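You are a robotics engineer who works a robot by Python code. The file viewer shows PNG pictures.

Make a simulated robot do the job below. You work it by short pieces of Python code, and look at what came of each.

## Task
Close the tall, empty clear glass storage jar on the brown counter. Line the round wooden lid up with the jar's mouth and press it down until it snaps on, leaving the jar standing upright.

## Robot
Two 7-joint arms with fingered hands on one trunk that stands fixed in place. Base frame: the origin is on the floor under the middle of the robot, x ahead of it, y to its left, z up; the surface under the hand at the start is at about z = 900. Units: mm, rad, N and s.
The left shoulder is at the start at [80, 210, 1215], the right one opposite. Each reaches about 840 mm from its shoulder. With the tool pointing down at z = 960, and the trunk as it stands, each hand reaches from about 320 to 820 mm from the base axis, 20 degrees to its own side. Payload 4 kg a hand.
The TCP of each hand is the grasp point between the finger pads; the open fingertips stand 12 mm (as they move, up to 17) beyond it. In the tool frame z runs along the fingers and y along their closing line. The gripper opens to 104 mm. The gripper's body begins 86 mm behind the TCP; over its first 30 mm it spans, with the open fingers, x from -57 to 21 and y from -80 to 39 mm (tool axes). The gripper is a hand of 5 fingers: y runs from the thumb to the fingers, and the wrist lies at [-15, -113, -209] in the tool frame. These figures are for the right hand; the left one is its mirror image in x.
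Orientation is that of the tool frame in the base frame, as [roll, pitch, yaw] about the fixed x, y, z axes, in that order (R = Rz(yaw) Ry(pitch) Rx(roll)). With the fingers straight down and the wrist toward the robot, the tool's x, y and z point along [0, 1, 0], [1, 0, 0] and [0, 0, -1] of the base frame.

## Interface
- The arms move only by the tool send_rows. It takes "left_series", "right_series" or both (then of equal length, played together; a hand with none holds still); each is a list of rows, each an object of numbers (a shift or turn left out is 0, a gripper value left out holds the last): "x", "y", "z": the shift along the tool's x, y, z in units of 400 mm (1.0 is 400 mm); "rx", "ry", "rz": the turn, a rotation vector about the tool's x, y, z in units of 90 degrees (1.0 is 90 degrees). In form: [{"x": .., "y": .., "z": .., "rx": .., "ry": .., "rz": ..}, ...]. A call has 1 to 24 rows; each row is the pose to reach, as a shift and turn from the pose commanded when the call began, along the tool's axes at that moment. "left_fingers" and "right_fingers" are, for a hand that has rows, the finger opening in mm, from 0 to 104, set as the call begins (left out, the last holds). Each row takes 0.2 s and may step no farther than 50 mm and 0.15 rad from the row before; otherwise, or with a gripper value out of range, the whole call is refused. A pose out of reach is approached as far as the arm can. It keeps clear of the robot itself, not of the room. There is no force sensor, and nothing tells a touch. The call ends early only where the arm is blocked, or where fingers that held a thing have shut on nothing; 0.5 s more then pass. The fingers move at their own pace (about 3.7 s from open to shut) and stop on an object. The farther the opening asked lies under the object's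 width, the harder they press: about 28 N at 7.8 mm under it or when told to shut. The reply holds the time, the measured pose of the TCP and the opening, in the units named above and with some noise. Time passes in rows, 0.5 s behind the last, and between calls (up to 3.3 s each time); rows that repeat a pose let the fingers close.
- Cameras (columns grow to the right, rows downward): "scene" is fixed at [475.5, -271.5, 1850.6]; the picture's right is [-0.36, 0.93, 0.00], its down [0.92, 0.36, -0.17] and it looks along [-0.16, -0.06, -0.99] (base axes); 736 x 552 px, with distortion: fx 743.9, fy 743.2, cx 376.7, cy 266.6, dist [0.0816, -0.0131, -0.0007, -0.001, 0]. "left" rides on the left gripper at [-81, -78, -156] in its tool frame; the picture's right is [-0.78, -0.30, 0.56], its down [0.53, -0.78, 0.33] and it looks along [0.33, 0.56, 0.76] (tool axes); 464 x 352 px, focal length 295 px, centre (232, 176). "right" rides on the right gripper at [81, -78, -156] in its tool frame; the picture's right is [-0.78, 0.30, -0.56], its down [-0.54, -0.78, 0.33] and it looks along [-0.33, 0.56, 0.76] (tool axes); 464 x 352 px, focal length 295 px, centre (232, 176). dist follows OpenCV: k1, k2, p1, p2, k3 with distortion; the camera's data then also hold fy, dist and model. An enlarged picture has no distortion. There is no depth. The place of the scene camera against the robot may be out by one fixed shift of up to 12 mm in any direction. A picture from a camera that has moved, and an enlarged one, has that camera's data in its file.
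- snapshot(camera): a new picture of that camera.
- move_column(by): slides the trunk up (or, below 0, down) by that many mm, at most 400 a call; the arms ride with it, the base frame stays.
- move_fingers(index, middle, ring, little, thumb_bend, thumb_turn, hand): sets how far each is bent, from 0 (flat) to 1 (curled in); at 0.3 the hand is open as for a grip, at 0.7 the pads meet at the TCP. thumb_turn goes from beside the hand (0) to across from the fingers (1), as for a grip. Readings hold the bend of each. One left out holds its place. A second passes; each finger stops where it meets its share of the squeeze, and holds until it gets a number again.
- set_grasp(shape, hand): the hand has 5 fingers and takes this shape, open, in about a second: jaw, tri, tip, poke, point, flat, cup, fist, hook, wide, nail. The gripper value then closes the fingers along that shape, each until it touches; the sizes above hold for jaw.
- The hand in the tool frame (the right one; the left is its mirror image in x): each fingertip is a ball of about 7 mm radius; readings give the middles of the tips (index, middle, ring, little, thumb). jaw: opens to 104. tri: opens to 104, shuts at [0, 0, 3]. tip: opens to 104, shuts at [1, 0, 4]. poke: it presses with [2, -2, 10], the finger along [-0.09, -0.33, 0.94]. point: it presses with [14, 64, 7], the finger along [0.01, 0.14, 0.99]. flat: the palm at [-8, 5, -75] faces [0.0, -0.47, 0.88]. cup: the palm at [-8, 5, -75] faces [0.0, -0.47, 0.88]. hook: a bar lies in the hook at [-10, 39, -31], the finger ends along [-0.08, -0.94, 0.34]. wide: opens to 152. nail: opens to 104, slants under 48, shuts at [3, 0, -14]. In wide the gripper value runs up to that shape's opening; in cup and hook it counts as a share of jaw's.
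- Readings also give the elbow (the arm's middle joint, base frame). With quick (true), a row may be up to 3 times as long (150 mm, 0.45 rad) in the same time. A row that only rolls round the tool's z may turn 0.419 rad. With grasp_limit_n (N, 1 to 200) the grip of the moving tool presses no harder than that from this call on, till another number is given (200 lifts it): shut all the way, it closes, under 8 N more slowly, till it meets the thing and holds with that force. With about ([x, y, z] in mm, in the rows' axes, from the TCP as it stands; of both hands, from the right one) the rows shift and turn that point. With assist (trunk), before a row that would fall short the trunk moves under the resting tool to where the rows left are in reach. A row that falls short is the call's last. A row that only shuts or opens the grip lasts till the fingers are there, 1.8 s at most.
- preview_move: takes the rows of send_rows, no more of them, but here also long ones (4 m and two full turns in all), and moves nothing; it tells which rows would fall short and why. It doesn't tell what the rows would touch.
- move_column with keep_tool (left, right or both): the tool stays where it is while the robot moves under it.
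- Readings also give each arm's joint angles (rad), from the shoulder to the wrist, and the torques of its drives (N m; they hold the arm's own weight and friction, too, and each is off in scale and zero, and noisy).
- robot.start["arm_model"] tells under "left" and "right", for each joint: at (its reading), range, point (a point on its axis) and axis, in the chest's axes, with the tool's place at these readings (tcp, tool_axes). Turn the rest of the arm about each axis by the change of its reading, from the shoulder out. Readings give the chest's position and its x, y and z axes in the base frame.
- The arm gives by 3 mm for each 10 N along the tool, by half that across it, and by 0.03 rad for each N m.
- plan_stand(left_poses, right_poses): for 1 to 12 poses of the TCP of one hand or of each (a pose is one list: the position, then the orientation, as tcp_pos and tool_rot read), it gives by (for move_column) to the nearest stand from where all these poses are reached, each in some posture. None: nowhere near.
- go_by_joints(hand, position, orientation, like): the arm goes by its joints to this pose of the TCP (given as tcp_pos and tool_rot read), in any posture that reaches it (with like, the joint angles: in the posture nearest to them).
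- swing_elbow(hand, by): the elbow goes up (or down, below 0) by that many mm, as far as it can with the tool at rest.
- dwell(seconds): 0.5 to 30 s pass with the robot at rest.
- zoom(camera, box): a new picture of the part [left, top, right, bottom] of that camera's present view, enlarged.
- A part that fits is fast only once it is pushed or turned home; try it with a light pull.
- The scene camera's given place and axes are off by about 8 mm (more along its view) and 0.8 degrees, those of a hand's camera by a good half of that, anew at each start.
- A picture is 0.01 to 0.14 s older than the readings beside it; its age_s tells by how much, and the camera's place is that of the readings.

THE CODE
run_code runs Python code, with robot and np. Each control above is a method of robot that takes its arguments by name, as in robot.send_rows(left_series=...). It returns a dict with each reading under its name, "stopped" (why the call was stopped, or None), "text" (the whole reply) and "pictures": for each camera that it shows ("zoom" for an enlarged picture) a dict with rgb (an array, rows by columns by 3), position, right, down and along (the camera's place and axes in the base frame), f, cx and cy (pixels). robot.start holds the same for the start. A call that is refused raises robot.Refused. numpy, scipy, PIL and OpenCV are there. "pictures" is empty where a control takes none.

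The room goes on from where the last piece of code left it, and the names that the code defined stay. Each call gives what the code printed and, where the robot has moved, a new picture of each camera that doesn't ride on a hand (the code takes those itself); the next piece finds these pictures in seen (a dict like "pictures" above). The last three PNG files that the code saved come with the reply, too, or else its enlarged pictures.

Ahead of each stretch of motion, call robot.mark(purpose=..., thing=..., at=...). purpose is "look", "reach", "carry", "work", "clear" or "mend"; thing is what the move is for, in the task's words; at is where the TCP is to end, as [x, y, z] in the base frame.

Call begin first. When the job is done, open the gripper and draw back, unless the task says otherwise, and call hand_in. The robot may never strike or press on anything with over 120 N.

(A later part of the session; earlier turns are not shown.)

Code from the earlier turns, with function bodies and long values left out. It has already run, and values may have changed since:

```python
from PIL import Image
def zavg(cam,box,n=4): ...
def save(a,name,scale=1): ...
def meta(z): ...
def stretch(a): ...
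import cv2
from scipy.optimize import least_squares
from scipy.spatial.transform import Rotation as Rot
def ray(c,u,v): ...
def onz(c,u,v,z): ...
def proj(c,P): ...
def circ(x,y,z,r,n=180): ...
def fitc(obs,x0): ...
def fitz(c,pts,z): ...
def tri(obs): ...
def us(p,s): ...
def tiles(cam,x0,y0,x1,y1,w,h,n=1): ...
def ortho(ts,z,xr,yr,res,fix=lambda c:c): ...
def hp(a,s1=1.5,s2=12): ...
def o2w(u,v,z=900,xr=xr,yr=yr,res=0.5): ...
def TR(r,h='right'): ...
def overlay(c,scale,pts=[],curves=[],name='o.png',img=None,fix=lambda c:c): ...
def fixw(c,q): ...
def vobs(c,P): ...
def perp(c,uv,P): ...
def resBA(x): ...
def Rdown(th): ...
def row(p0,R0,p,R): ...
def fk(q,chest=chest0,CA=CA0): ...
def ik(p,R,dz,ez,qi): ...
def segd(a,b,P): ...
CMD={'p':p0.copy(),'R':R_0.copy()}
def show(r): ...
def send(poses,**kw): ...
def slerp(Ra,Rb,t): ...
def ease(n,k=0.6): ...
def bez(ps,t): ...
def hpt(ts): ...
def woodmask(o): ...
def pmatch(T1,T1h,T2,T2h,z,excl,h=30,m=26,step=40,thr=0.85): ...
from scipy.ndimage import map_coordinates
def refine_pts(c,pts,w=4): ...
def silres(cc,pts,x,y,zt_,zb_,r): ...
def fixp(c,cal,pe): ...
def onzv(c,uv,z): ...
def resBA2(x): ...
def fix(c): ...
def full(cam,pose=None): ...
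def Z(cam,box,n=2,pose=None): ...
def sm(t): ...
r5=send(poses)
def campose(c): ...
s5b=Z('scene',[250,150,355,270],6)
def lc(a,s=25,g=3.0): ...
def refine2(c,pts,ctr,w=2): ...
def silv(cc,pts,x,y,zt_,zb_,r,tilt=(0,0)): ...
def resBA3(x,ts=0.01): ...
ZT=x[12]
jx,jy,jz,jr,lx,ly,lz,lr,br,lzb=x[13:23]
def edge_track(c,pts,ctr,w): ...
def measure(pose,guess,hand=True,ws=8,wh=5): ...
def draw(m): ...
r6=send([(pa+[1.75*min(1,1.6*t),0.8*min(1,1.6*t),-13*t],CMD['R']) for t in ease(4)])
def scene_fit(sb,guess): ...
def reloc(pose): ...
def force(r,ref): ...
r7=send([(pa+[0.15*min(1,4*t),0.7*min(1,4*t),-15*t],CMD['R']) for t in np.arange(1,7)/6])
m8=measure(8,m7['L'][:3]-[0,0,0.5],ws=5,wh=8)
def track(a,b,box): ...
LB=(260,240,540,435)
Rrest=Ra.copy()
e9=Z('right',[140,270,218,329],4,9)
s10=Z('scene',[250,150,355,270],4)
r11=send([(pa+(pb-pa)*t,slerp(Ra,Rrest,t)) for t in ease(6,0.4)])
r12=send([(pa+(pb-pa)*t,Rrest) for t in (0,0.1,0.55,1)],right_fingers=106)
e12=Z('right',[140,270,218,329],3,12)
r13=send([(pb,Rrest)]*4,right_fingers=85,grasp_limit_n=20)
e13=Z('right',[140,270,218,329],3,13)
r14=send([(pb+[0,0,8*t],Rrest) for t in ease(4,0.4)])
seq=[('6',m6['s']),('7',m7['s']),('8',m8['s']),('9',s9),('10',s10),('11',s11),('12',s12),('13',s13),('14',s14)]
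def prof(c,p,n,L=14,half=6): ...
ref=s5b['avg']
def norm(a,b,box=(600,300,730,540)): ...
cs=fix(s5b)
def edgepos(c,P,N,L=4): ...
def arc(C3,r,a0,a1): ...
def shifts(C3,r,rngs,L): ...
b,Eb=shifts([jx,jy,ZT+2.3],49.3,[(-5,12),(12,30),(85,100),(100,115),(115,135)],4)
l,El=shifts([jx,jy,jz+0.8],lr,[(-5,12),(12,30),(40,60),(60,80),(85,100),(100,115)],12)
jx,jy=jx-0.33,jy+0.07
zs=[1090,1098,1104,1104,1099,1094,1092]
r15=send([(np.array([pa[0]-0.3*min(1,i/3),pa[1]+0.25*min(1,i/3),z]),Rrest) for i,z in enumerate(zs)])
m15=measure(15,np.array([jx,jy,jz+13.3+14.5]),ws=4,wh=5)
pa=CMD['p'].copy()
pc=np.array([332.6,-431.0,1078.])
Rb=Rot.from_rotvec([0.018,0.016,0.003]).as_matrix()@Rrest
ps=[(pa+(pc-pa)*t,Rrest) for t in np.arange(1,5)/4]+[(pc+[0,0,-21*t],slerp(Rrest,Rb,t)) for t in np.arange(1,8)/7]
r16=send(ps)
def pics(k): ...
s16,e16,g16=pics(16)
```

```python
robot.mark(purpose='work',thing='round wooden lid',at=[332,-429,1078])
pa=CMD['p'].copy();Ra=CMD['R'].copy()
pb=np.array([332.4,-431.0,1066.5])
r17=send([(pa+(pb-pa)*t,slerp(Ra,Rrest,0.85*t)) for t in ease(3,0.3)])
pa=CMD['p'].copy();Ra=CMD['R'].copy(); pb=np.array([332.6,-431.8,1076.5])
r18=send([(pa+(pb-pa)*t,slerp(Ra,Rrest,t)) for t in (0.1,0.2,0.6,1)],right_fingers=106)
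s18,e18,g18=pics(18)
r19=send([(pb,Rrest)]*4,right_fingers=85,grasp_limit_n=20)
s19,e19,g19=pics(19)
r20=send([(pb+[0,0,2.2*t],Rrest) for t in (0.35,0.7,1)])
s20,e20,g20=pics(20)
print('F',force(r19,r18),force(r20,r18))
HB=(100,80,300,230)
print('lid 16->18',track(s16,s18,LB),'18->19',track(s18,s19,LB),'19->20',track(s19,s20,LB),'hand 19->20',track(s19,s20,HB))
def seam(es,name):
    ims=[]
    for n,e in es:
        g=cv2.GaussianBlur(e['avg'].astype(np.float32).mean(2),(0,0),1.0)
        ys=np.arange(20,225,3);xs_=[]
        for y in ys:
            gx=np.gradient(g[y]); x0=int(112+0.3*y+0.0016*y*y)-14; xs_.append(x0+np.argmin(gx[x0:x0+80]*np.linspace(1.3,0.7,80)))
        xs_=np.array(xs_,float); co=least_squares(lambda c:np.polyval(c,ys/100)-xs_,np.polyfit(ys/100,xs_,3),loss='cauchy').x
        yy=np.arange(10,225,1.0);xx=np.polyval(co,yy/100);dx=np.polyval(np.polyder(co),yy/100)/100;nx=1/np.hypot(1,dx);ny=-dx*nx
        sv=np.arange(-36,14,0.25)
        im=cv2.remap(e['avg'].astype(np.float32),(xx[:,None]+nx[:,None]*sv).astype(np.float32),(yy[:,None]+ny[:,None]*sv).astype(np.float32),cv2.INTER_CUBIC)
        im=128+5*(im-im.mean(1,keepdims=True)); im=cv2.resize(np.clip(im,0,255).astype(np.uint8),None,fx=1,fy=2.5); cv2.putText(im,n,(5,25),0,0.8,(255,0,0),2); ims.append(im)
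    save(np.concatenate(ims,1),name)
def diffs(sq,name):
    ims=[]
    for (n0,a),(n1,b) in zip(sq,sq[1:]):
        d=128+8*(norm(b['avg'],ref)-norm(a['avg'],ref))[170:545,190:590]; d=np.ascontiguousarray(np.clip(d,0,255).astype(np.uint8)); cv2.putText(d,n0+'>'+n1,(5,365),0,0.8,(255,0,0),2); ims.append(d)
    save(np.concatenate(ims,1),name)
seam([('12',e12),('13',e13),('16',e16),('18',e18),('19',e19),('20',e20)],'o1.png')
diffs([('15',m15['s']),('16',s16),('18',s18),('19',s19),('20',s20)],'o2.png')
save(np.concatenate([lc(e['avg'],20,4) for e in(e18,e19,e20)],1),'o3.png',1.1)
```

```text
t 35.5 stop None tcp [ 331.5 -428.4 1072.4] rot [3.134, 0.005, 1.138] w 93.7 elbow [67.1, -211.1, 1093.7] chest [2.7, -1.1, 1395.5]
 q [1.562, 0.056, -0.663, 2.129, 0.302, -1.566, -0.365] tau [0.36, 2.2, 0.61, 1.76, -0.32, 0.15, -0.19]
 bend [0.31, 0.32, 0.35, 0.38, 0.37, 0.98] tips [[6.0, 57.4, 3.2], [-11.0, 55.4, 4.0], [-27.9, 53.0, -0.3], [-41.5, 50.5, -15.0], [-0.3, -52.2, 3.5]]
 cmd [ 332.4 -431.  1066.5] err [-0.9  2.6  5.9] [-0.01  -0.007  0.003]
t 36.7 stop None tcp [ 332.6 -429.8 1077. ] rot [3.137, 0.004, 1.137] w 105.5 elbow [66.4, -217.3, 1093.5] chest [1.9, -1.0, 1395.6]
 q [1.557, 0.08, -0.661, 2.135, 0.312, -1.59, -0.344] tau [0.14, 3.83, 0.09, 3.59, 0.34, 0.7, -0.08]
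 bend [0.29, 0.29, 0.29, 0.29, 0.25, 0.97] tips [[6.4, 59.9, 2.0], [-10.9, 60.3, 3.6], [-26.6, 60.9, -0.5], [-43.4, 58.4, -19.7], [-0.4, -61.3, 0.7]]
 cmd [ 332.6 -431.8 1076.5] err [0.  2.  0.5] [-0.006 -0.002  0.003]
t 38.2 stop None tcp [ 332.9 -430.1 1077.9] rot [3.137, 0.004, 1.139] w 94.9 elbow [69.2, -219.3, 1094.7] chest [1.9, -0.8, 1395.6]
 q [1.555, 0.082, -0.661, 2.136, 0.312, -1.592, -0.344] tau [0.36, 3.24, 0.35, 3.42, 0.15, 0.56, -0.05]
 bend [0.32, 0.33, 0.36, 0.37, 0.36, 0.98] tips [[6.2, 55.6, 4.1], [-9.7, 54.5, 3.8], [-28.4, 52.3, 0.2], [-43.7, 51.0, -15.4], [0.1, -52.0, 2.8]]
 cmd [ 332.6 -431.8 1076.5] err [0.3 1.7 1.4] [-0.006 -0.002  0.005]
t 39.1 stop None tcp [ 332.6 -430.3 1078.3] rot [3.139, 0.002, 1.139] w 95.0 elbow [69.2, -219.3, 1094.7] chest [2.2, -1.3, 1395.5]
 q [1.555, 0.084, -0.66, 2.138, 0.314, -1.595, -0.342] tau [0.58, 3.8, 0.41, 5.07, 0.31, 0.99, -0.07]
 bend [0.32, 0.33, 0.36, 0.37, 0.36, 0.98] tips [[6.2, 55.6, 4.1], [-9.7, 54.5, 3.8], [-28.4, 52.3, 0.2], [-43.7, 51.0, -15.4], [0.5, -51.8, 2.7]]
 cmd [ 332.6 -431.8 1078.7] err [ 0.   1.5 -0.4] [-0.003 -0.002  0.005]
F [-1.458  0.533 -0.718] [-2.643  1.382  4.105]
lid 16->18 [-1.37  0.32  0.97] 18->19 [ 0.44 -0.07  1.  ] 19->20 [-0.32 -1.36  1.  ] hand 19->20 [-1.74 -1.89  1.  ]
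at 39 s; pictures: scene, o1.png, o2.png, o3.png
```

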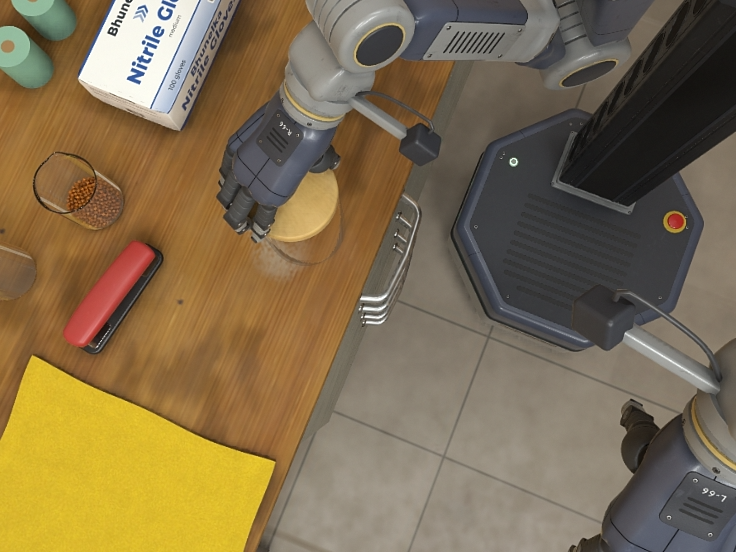

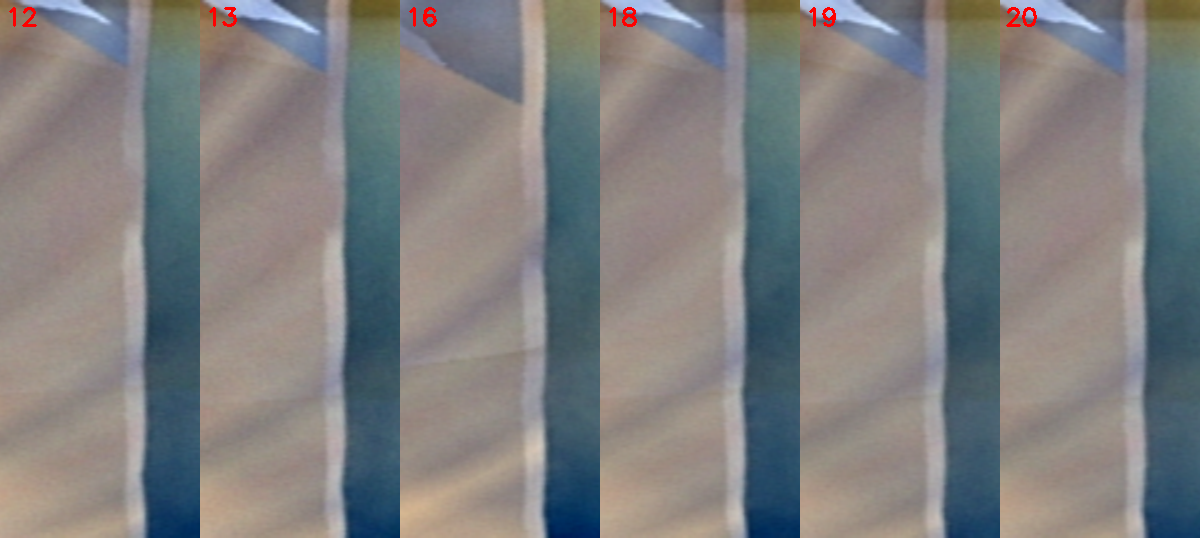

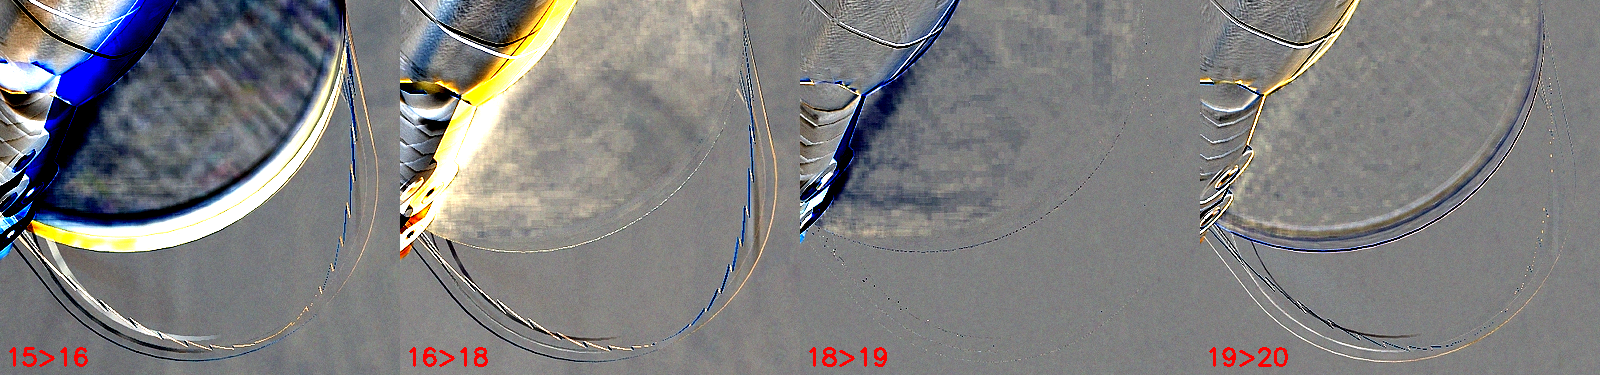

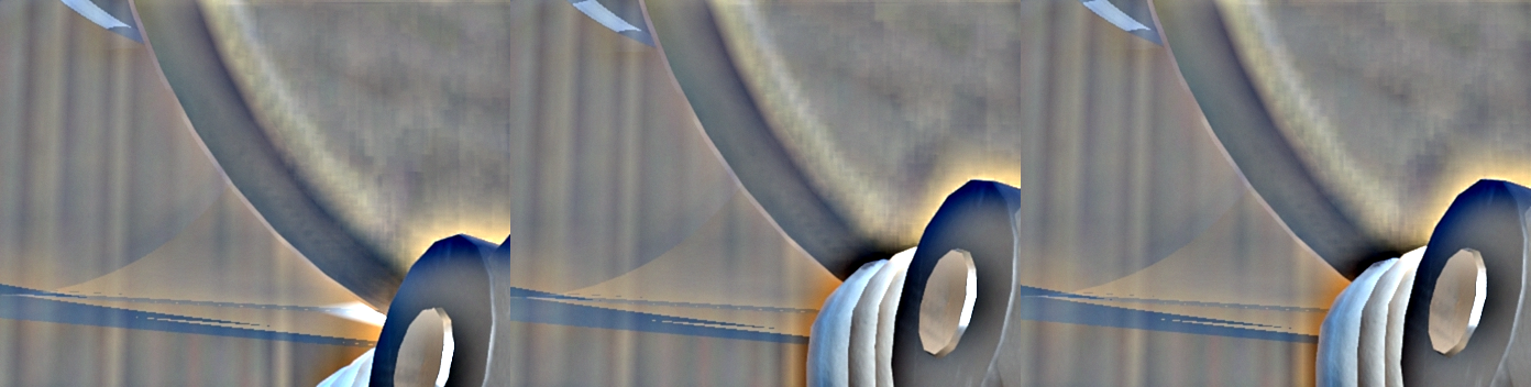

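```python
robot.mark(purpose='clear',thing='round wooden lid',at=[335,-500,1200])
pa=CMD['p'].copy(); pb=pa+[0,0,-4.0]
r21=send([(pa+(pb-pa)*t,Rrest) for t in (0.5,1)])
print('F',force(r21,r18))
s21,e21,g21=pics(21)
pe=np.array([335,-500,1200.])
ps=[(pb,Rrest)]*3+[(bez([pb,pb+[0,0,100],pe],t),Rrest) for t in ease(10,0.7)]
print(robot.preview_move(right_series=[row(CMD['p'],CMD['R'],p,R) for p,R in ps])['text'])
r22=send(ps,right_fingers=135)
s22=Z('scene',[250,150,355,270],4); w22=Z('scene',[210,130,380,280],4); g22=Z('right',[0,140,280,352],4,22)
print('19->22',track(s19,s22,LB),'21->22',track(s21,s22,LB))
save(w22['avg'],'o1.png',1.5); save(g22['avg'],'o2.png',2.4)
seam([('19',e19),('20',e20),('21',e21)],'a.png'); diffs([('19',s19),('21',s21),('22',s22)],'b.png')
A_=np.array(Image.open('a.png'));B_=np.array(Image.open('b.png')); save(np.concatenate([A_[:375],B_],1),'o3.png')
import os; os.remove('a.png'); os.remove('b.png')
```

```text
t 39.8 stop None tcp [ 332.7 -430.3 1077.8] rot [3.136, 0.004, 1.139] w 94.8 elbow [67.1, -217.0, 1096.7] chest [2.2, -1.2, 1394.5]
 q [1.555, 0.08, -0.658, 2.135, 0.314, -1.588, -0.346] tau [0.5, 3.18, 0.49, 3.36, -0.14, 0.51, -0.1]
 bend [0.32, 0.33, 0.36, 0.37, 0.36, 0.98] tips [[6.2, 55.6, 4.1], [-9.7, 54.5, 3.8], [-28.4, 52.3, 0.2], [-43.7, 51.0, -15.4], [0.5, -51.8, 2.7]]
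 cmd [ 332.6 -431.8 1074.7] err [0.1 1.5 3.1] [-0.006 -0.003  0.005]
F [-2.114  0.361 -0.991]
every row is in reach
right fingertips at the last pose, as now bent (base frame): [[387.0, -516.0, 1198.0], [379.0, -531.0, 1198.0], [369.0, -545.0, 1202.0], [362.0, -558.0, 1218.0], [287.0, -475.0, 1198.0]]
t 43.8 stop None tcp [ 334.3 -496.7 1201.7] rot [3.139, 0.002, 1.139] w 135.0 elbow [94.0, -383.7, 1149.5] chest [3.0, -0.9, 1395.9]
 q [1.443, 0.677, -0.461, 2.011, 0.649, -1.923, -0.105] tau [0.55, 7.23, 1.73, 2.31, 0.0, 0.83, -0.05]
 bend [0.21, 0.21, 0.2, 0.1, 0.0, 1.0] tips [[5.8, 74.2, -7.3], [-11.0, 75.2, -5.9], [-28.3, 75.2, -10.0], [-44.2, 70.5, -31.0], [0.0, -75.1, -6.8]]
 cmd [ 335. -500. 1200.] err [-0.7  3.3  1.7] [-0.003 -0.002  0.005]
19->22 [ 0.05 -2.    0.94] 21->22 [ 0.03 -0.88  0.95]
at 44 s; pictures: scene, o1.png, o2.png, o3.png
```

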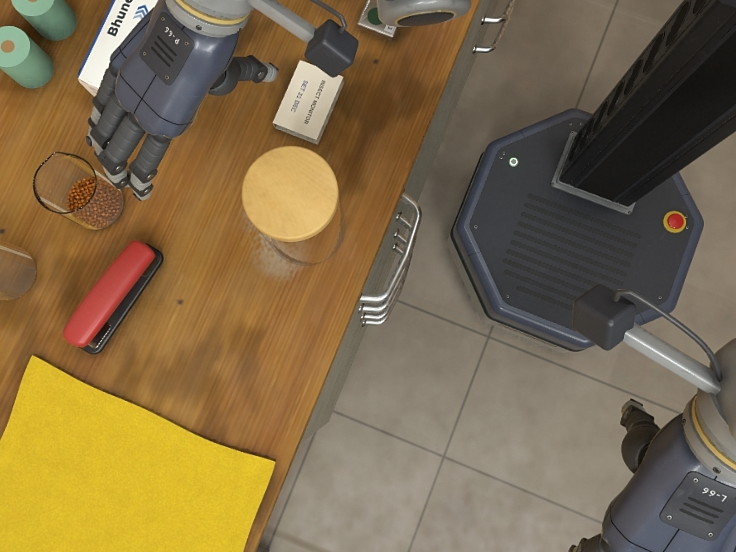

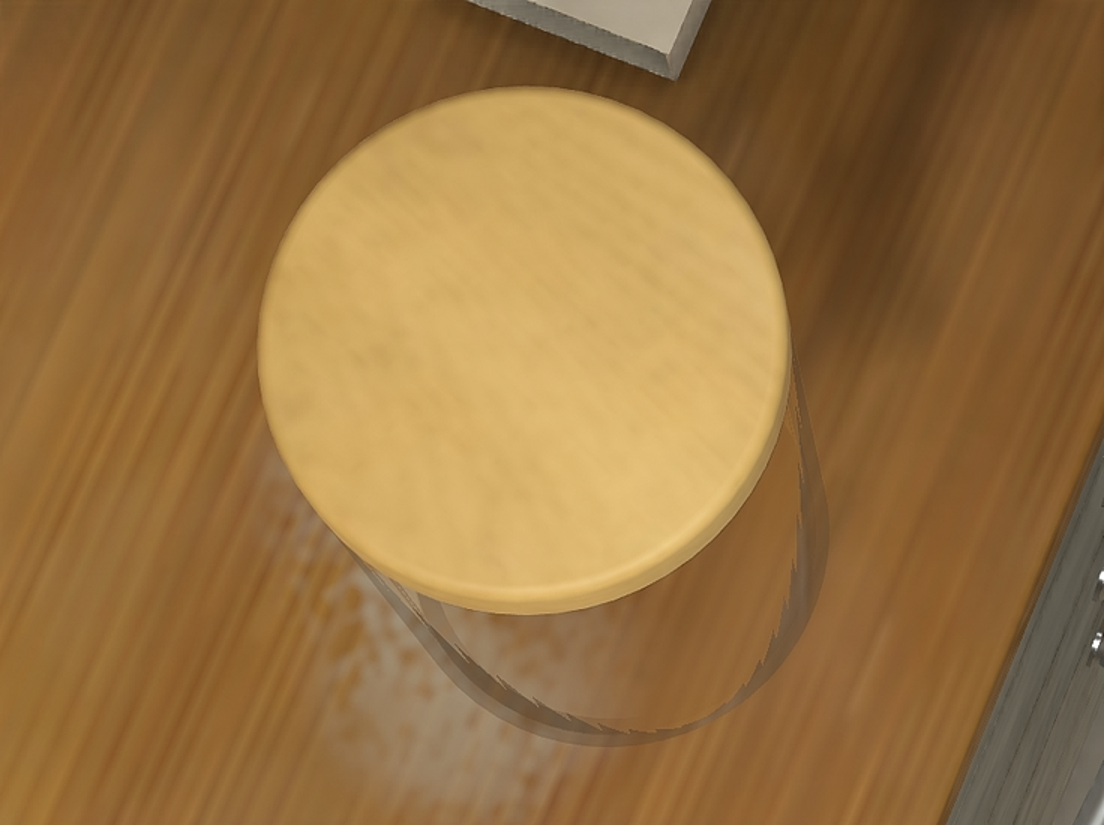

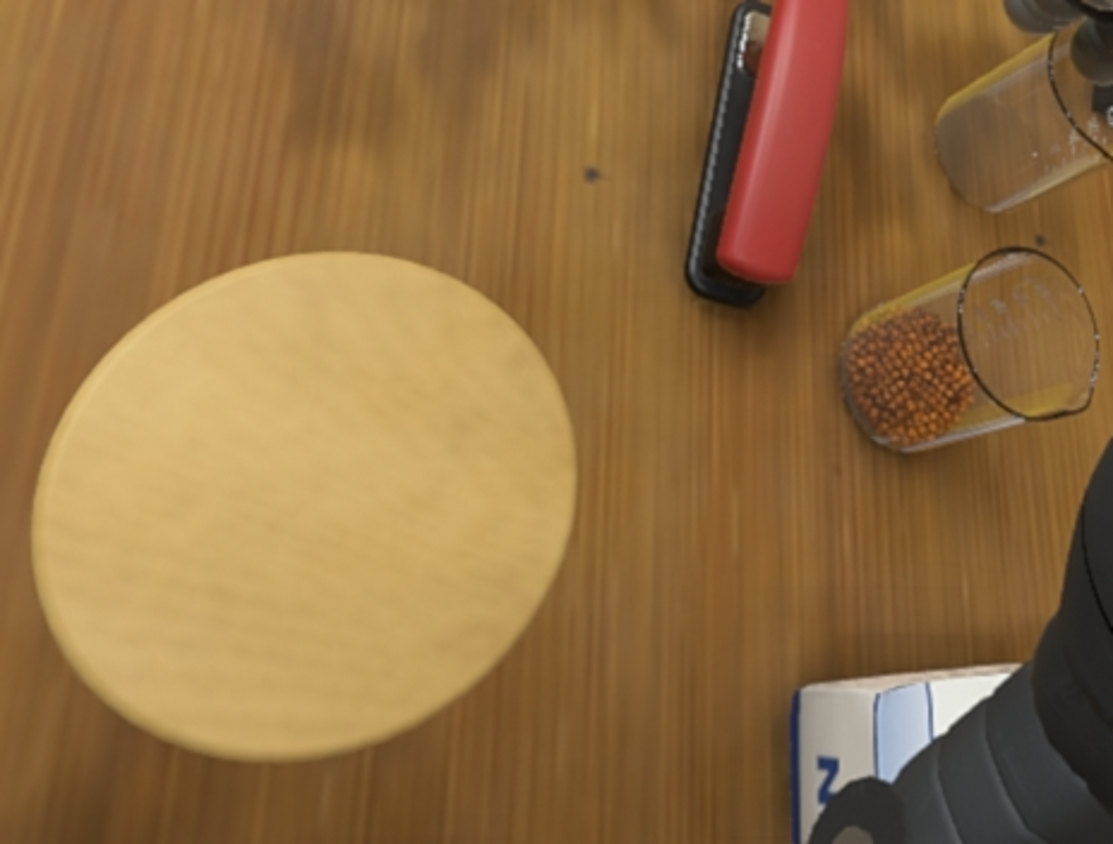

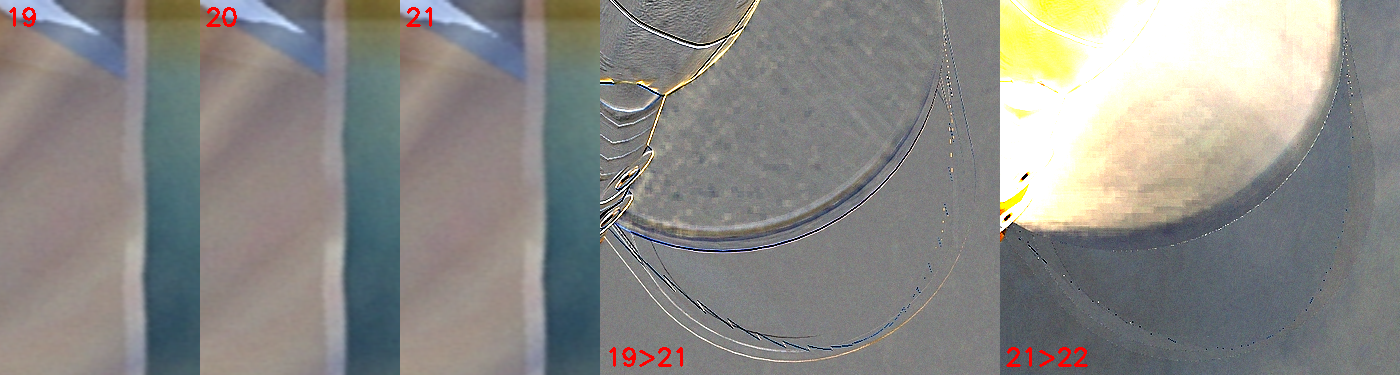

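Request:
hand_in()

```text
Handed in.
```

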